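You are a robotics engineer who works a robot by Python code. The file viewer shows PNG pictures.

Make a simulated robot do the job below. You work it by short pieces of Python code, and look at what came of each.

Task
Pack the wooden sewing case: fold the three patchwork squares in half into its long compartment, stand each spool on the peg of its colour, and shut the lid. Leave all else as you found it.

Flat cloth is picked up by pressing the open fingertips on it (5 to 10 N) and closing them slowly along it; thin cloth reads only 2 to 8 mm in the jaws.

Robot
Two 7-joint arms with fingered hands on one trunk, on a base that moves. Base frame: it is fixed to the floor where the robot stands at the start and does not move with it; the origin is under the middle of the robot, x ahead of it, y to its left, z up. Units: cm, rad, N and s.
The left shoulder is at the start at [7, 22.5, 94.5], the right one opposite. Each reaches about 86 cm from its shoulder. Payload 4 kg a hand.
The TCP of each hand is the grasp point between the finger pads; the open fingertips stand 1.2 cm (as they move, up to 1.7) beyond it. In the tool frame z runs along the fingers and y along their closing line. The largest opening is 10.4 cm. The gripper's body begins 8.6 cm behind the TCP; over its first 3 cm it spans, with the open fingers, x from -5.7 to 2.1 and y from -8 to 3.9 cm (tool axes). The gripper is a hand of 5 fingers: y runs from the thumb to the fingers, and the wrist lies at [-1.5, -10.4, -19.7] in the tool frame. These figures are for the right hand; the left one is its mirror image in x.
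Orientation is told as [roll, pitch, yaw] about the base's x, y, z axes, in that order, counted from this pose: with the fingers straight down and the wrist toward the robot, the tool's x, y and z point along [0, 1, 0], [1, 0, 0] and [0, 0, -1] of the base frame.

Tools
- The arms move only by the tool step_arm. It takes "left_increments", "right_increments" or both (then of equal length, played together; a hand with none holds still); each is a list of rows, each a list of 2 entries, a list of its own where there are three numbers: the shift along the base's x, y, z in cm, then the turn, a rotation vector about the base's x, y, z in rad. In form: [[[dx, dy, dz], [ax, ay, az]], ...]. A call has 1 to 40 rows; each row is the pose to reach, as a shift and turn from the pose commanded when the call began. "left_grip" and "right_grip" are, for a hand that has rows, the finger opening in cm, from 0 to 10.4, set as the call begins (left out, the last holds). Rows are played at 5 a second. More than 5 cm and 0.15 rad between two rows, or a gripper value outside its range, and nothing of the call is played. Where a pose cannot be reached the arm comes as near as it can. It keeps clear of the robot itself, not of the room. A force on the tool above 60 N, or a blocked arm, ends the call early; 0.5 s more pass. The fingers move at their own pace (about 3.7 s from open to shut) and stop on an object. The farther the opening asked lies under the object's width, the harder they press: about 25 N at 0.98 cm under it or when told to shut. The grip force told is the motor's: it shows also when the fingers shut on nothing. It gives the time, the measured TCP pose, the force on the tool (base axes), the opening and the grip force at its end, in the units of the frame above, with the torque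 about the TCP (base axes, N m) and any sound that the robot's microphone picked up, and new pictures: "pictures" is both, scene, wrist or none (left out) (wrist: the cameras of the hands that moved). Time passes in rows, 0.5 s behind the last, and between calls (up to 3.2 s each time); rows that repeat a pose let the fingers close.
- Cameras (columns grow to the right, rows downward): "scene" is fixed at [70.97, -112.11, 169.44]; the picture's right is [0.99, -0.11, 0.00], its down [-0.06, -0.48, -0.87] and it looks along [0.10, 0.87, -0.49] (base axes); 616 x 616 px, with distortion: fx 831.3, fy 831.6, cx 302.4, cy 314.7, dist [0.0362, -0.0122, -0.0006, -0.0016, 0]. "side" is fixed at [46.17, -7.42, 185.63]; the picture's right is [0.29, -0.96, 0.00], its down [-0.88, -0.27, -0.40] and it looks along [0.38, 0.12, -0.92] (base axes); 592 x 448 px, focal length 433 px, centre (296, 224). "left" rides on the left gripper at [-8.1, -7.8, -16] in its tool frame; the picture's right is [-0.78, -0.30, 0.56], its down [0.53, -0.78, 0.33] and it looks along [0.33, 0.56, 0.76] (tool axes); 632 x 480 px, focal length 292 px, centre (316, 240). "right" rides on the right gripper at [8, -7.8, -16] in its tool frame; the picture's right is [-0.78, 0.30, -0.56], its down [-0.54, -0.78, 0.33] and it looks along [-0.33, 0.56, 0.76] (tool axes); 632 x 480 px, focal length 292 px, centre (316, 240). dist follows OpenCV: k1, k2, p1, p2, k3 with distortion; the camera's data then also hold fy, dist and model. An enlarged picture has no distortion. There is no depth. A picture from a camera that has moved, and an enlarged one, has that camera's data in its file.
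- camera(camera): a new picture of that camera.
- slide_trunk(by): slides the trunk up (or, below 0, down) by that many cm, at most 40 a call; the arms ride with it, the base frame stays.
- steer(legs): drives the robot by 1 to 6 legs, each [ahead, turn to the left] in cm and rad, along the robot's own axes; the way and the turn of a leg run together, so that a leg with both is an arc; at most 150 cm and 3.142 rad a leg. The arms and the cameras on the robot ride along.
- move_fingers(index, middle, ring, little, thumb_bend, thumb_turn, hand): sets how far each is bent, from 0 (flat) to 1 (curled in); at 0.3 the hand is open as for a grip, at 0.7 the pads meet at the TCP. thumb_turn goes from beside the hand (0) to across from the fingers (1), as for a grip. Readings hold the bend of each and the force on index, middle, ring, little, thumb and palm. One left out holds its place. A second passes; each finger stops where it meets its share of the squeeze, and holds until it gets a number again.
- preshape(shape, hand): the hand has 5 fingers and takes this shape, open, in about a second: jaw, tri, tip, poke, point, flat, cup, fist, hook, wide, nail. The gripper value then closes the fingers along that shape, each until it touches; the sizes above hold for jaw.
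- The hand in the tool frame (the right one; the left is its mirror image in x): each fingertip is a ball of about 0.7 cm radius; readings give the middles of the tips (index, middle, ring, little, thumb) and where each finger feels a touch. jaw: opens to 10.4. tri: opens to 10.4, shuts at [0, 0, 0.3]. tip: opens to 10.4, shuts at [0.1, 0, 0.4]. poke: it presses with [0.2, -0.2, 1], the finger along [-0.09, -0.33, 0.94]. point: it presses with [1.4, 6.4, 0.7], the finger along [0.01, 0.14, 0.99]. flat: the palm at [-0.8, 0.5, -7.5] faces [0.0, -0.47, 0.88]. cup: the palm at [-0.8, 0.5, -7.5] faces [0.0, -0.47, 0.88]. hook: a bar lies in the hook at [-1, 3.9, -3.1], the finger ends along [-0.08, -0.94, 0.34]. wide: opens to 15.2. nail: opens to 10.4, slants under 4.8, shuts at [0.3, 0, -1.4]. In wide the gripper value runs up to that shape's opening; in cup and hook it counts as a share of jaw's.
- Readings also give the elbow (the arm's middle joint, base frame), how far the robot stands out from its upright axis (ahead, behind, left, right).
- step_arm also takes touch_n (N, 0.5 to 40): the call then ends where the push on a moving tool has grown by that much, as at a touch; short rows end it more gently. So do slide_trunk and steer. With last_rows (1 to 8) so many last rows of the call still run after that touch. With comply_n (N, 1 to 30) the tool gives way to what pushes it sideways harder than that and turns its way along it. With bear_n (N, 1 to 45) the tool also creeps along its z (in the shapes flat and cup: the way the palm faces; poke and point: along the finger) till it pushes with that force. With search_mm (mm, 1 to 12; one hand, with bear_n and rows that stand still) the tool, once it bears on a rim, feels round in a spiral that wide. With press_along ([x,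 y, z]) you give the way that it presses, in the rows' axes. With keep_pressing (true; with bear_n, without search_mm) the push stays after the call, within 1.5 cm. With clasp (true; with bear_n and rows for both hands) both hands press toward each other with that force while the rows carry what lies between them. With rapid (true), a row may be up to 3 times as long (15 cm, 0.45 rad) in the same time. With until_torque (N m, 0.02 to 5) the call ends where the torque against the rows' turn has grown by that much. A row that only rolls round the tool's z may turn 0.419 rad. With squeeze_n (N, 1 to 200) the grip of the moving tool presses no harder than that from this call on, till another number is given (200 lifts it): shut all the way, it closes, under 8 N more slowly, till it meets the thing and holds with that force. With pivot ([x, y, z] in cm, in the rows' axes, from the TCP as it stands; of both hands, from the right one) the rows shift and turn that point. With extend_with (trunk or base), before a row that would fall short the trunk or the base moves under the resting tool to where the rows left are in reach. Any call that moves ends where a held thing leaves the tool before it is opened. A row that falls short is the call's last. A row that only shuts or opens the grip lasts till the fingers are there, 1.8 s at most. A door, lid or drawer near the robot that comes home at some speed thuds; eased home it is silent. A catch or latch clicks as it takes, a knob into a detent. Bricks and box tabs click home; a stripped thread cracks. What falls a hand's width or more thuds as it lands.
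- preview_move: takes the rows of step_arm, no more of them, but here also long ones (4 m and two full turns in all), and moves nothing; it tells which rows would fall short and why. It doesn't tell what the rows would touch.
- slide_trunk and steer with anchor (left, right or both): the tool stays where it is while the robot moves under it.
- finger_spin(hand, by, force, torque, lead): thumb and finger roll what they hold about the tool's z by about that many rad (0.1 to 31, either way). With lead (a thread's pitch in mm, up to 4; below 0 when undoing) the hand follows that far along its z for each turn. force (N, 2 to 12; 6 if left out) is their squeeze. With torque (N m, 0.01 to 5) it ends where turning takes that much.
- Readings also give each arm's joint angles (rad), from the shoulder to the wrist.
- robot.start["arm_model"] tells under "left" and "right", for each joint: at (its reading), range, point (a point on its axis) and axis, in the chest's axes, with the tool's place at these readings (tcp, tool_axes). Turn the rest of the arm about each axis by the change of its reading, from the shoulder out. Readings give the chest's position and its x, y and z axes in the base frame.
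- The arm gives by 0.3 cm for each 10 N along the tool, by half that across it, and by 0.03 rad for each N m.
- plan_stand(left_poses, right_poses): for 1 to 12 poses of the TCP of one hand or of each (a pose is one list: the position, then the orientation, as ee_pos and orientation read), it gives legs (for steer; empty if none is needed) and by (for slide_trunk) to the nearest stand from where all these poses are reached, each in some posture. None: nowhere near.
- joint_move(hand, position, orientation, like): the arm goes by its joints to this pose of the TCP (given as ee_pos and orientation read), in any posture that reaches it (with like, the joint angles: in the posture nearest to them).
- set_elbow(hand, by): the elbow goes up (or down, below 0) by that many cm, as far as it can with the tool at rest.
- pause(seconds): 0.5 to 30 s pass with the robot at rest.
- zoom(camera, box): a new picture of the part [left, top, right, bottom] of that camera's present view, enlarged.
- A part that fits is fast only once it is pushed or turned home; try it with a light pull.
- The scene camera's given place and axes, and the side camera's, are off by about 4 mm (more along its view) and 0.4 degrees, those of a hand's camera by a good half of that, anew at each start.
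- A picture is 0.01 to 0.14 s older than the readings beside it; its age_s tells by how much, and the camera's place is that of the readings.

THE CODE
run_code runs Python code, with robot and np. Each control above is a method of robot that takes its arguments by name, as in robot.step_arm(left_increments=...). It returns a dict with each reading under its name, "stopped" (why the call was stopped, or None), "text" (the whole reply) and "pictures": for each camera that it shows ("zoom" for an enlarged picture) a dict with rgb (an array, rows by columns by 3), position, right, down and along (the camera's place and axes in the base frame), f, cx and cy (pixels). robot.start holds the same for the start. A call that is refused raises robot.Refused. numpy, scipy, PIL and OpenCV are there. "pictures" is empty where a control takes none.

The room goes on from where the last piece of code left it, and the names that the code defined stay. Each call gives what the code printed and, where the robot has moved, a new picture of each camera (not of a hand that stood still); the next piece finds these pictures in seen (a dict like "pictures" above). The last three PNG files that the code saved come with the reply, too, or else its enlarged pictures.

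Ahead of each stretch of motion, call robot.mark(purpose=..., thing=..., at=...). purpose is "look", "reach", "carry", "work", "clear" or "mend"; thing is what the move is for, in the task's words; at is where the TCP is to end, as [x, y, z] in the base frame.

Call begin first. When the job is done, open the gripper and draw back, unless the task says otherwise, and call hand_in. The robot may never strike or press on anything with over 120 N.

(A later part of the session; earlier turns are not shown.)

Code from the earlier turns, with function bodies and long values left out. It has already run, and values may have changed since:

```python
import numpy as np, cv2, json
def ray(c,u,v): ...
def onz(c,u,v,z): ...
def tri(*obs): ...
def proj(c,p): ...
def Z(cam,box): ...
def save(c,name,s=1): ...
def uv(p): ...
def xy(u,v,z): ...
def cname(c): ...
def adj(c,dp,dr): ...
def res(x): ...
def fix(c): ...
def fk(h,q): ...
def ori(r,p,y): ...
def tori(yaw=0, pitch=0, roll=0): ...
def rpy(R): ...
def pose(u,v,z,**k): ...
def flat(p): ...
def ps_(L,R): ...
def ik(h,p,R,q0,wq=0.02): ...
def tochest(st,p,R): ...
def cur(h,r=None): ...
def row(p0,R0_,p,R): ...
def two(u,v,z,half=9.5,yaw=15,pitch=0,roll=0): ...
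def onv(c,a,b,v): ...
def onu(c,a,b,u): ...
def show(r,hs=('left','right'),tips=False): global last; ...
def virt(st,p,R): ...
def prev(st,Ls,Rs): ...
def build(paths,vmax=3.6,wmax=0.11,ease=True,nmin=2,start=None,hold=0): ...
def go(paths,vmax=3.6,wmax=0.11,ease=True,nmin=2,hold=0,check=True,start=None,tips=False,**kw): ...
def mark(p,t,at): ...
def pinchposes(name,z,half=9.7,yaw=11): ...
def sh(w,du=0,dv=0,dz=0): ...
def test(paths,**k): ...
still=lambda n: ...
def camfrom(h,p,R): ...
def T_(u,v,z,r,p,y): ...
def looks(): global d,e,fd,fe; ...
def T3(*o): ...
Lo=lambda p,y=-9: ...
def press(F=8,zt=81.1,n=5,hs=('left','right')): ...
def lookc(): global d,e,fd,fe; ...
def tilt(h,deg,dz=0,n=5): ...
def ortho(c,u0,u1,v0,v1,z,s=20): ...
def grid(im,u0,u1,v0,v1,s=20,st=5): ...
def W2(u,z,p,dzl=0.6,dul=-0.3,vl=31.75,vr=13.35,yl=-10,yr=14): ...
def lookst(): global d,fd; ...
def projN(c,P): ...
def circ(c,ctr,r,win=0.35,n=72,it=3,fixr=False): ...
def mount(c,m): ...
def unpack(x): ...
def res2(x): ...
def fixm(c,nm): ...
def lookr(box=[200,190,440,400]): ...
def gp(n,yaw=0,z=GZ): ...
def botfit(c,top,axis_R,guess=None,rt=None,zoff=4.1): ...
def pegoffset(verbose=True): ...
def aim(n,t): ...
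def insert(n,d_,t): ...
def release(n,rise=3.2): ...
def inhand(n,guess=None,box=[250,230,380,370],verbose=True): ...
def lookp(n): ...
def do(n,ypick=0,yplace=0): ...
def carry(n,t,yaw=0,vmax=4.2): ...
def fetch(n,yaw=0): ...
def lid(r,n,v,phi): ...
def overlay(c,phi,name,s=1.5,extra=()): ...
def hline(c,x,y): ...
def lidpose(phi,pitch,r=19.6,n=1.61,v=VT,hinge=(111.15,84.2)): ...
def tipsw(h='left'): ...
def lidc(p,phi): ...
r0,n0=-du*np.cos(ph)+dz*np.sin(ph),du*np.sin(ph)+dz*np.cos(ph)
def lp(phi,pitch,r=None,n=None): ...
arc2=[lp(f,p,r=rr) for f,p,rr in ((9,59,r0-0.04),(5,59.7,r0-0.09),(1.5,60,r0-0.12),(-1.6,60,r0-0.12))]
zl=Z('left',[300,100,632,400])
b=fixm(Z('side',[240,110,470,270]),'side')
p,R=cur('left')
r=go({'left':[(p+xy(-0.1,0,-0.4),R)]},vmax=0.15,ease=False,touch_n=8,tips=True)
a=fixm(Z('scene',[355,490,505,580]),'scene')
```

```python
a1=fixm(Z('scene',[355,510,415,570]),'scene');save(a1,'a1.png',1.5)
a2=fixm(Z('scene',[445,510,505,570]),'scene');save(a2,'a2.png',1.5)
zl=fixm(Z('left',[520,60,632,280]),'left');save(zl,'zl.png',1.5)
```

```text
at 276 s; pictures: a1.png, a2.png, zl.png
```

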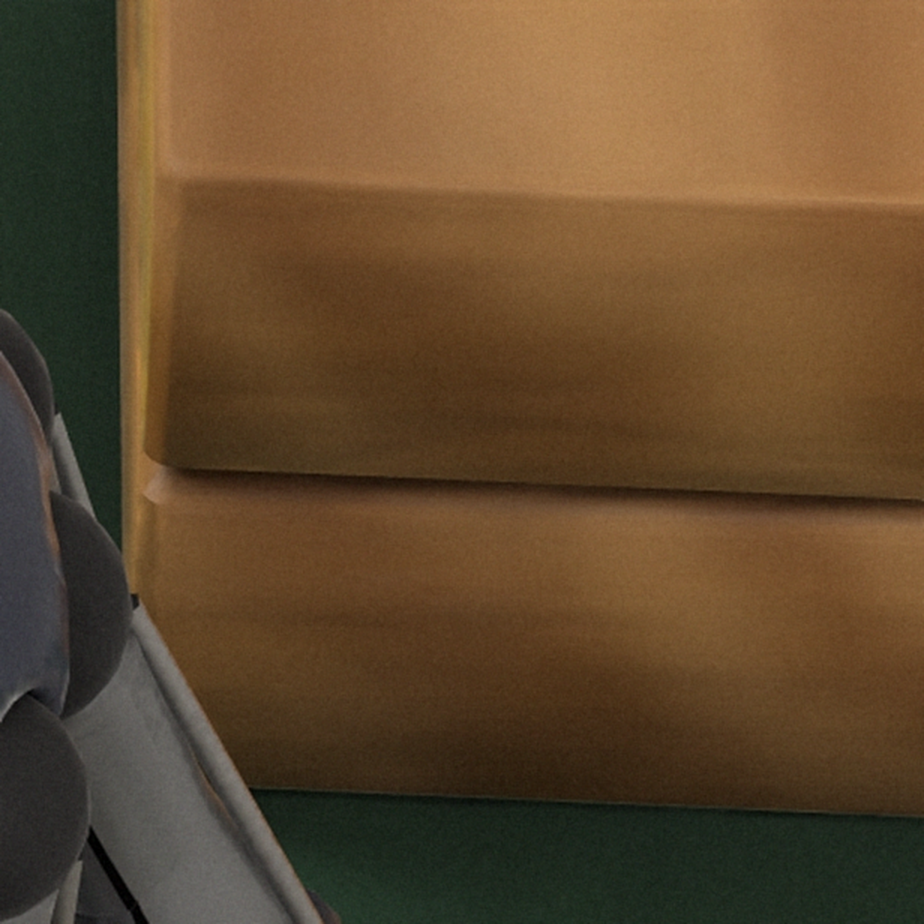

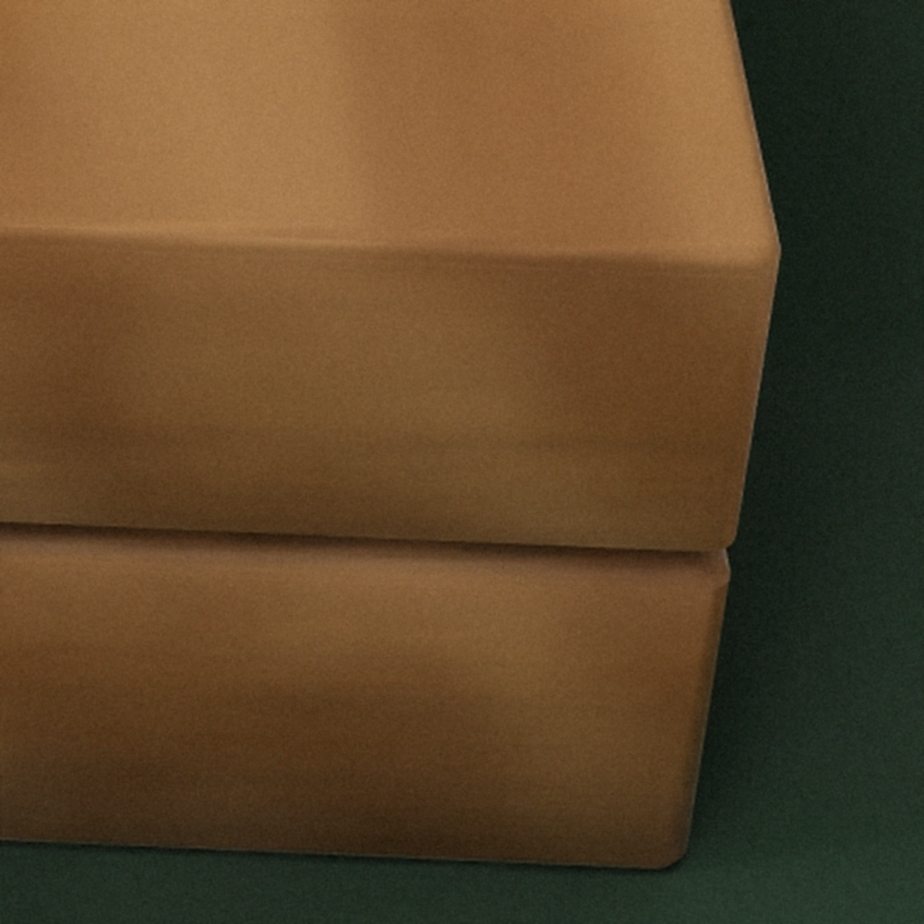

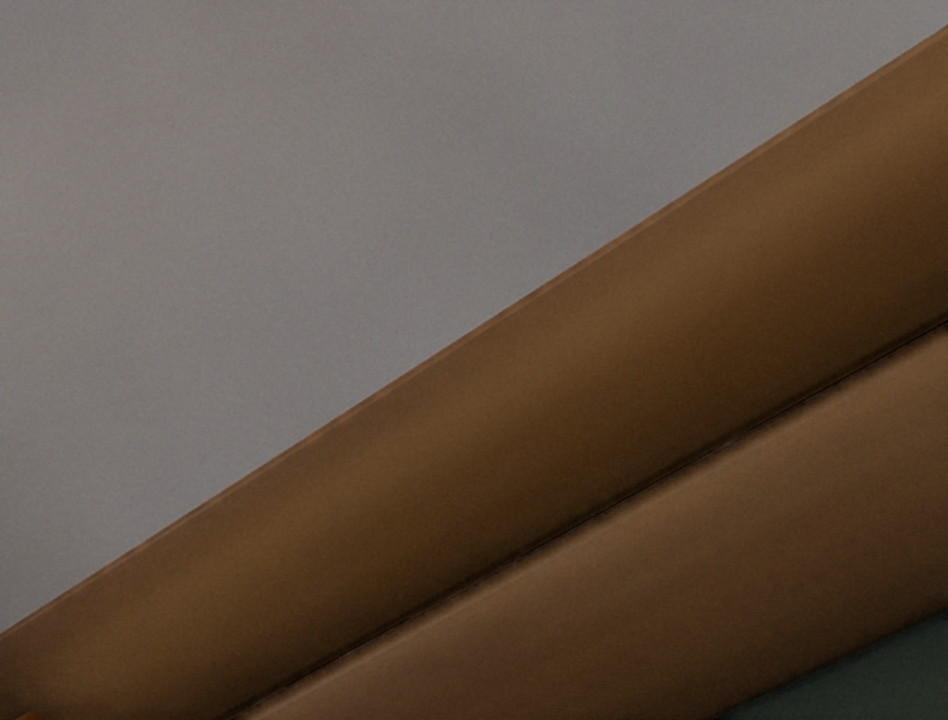

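```python
p,R=cur('left')
end=xy(89.5,13.5,102)
path=[(p+xy(-1.2,0,0.0),R),(p+xy(-3.2,0,0.9),tori(0,58)),(xy(88.3,12.8,92),tori(0,45)),(end,tori(0,18))]
test({'left':path},vmax=2.2,wmax=0.09)
mark('clear','lid of the sewing case',end)
r=go({'left':path},vmax=2.2,wmax=0.09,left_grip=7,tips=True)
print([l for l in r['text'].split('\n') if 'heard' in l])
a=fixm(Z('scene',[320,330,540,580]),'scene');overlay(a,0,'a.png')
b=fixm(Z('side',[240,110,470,270]),'side');save(b,'b.png',1.5)
```

```text
12 rows: every row is in reach
t 279.9 stopped None
  left uvz [ 89.58  13.62 101.56] rpy [ -0.   -17.42   0.22] F [0.8, -1.7, -1.8] w 7.03 gf 0.1 ff [0.0, 0.1, 0.0, 0.0, 0.0, 0.0] elb [ 67.44  45.17 113.2 ]
    tips [[-0.6, 4.22, 0.41], [1.08, 4.19, 0.36], [2.65, 4.16, -0.02], [4.18, 4.08, -1.21], [0.07, -4.27, 0.28]] q [1.492, 0.958, -1.37, 2.391, 0.703, -1.534, 1.388]
[]
at 280 s; pictures: scene, left, side, a.png, b.png
```

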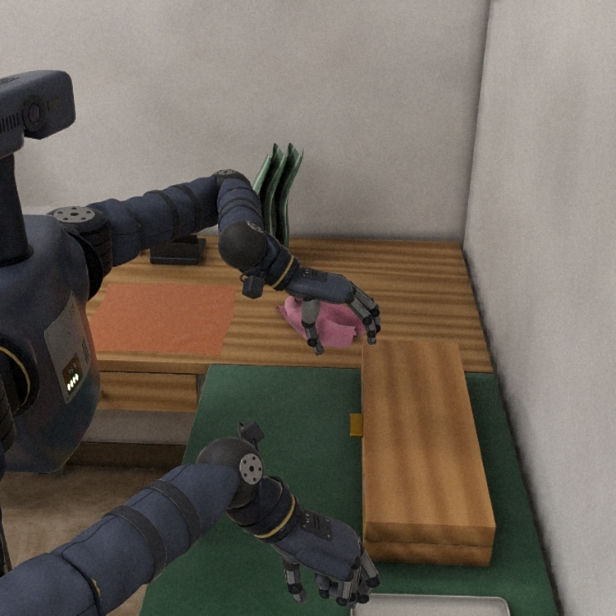

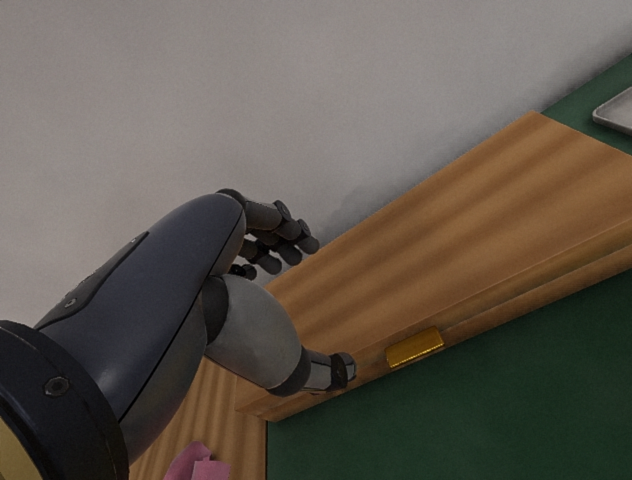

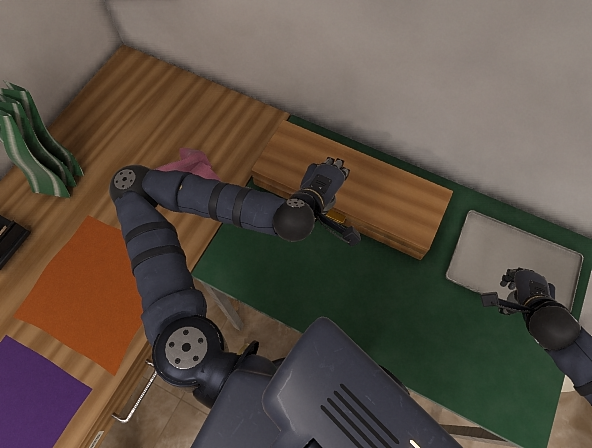

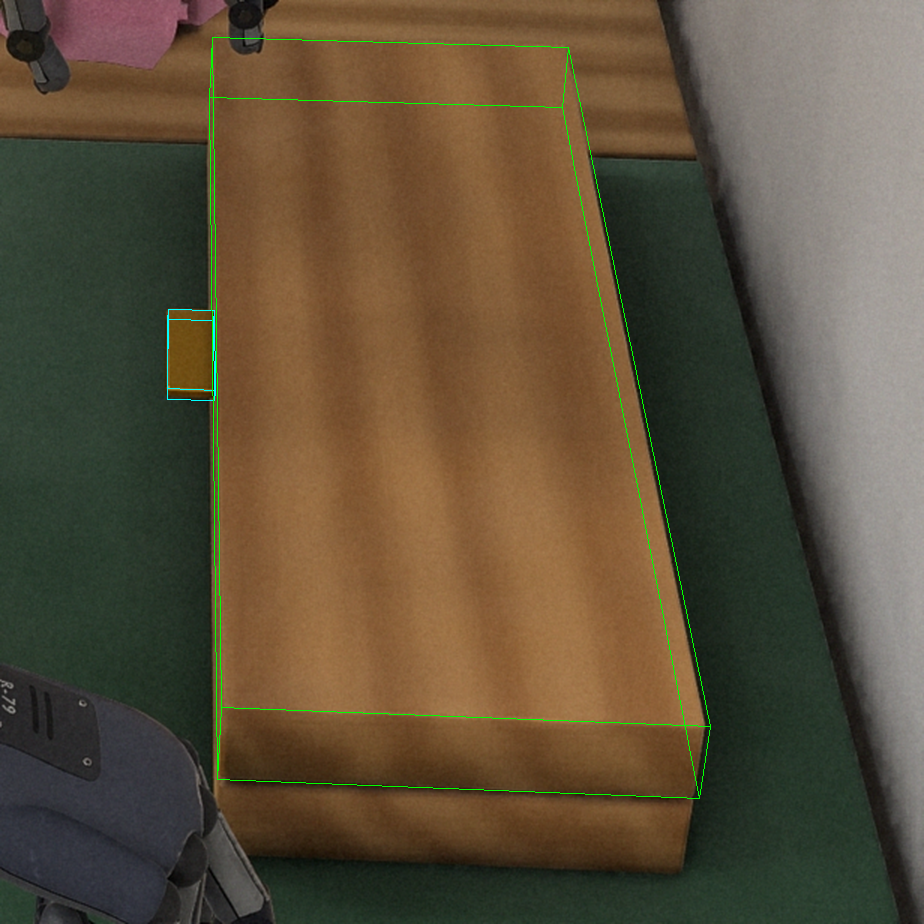

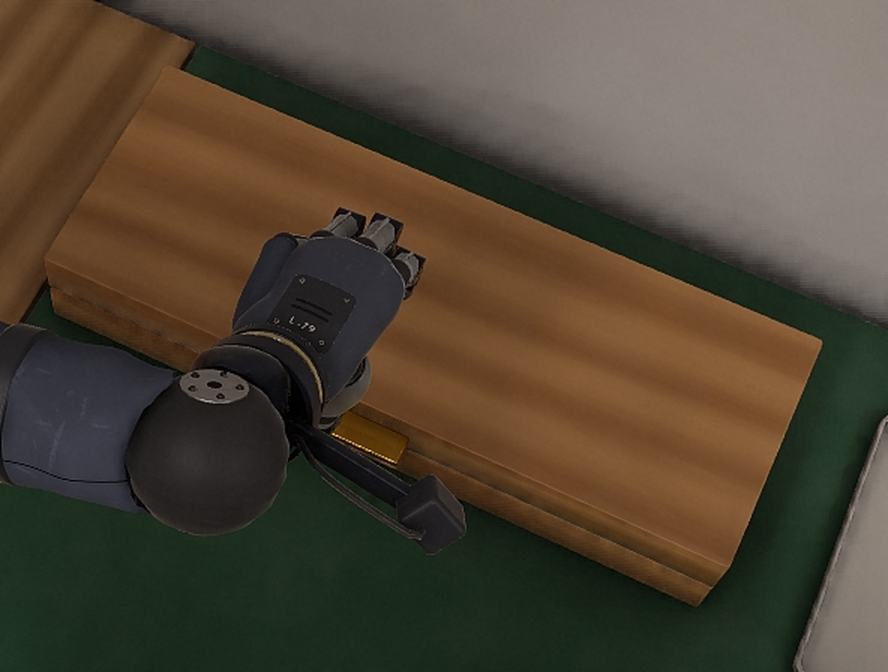

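```python
for nm in ('scene','side'):
    A=robot.start['pictures'][nm]['rgb'];B=robot.camera(camera=nm)['pictures'][nm]['rgb']
    save(np.hstack([A,B]),nm+'_cmp.png',1.3)
```

```text
at 280 s; pictures: scene_cmp.png, side_cmp.png
```

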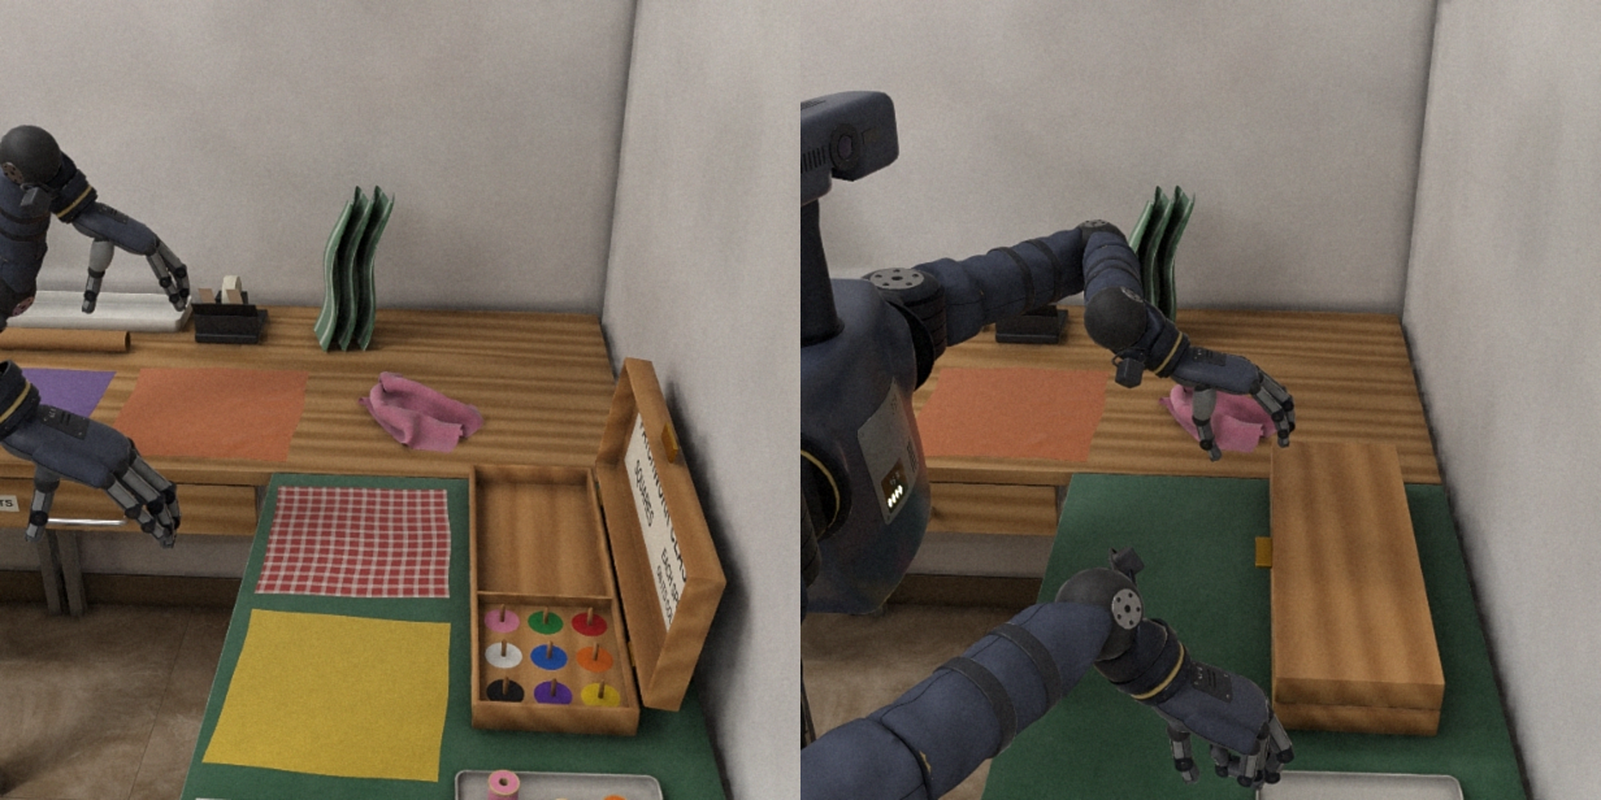

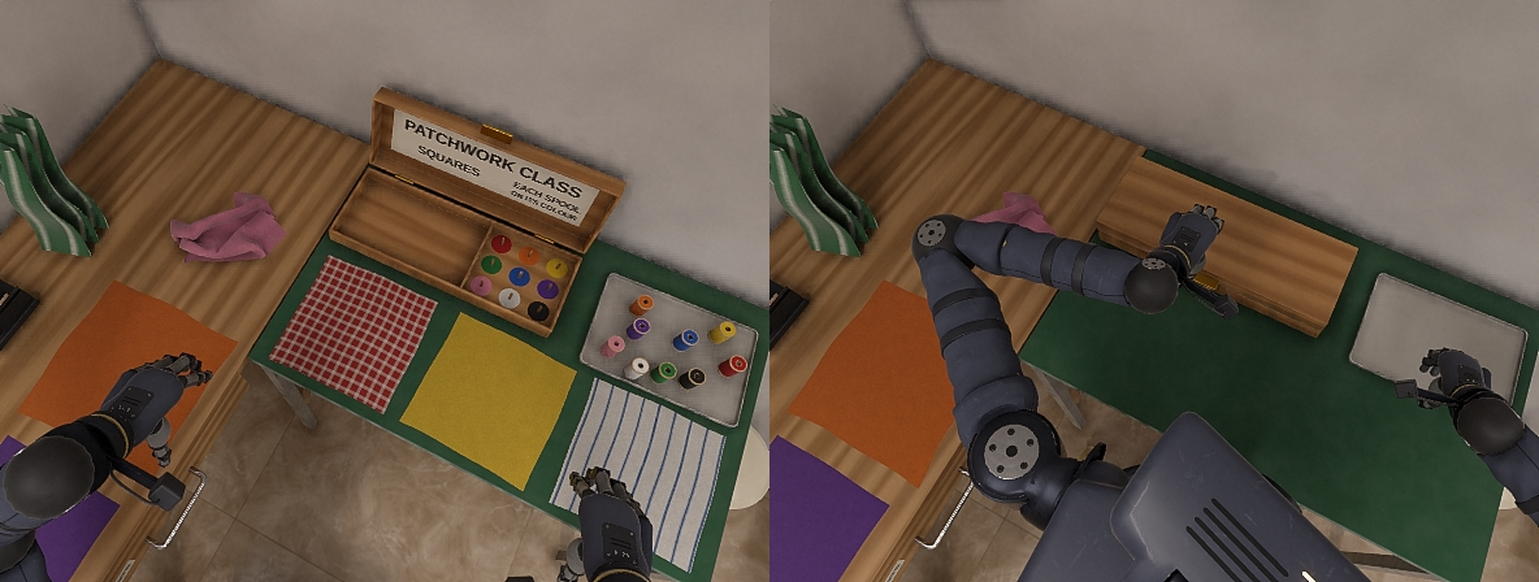

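Request:
hand_in()

```text
Handed in.
```

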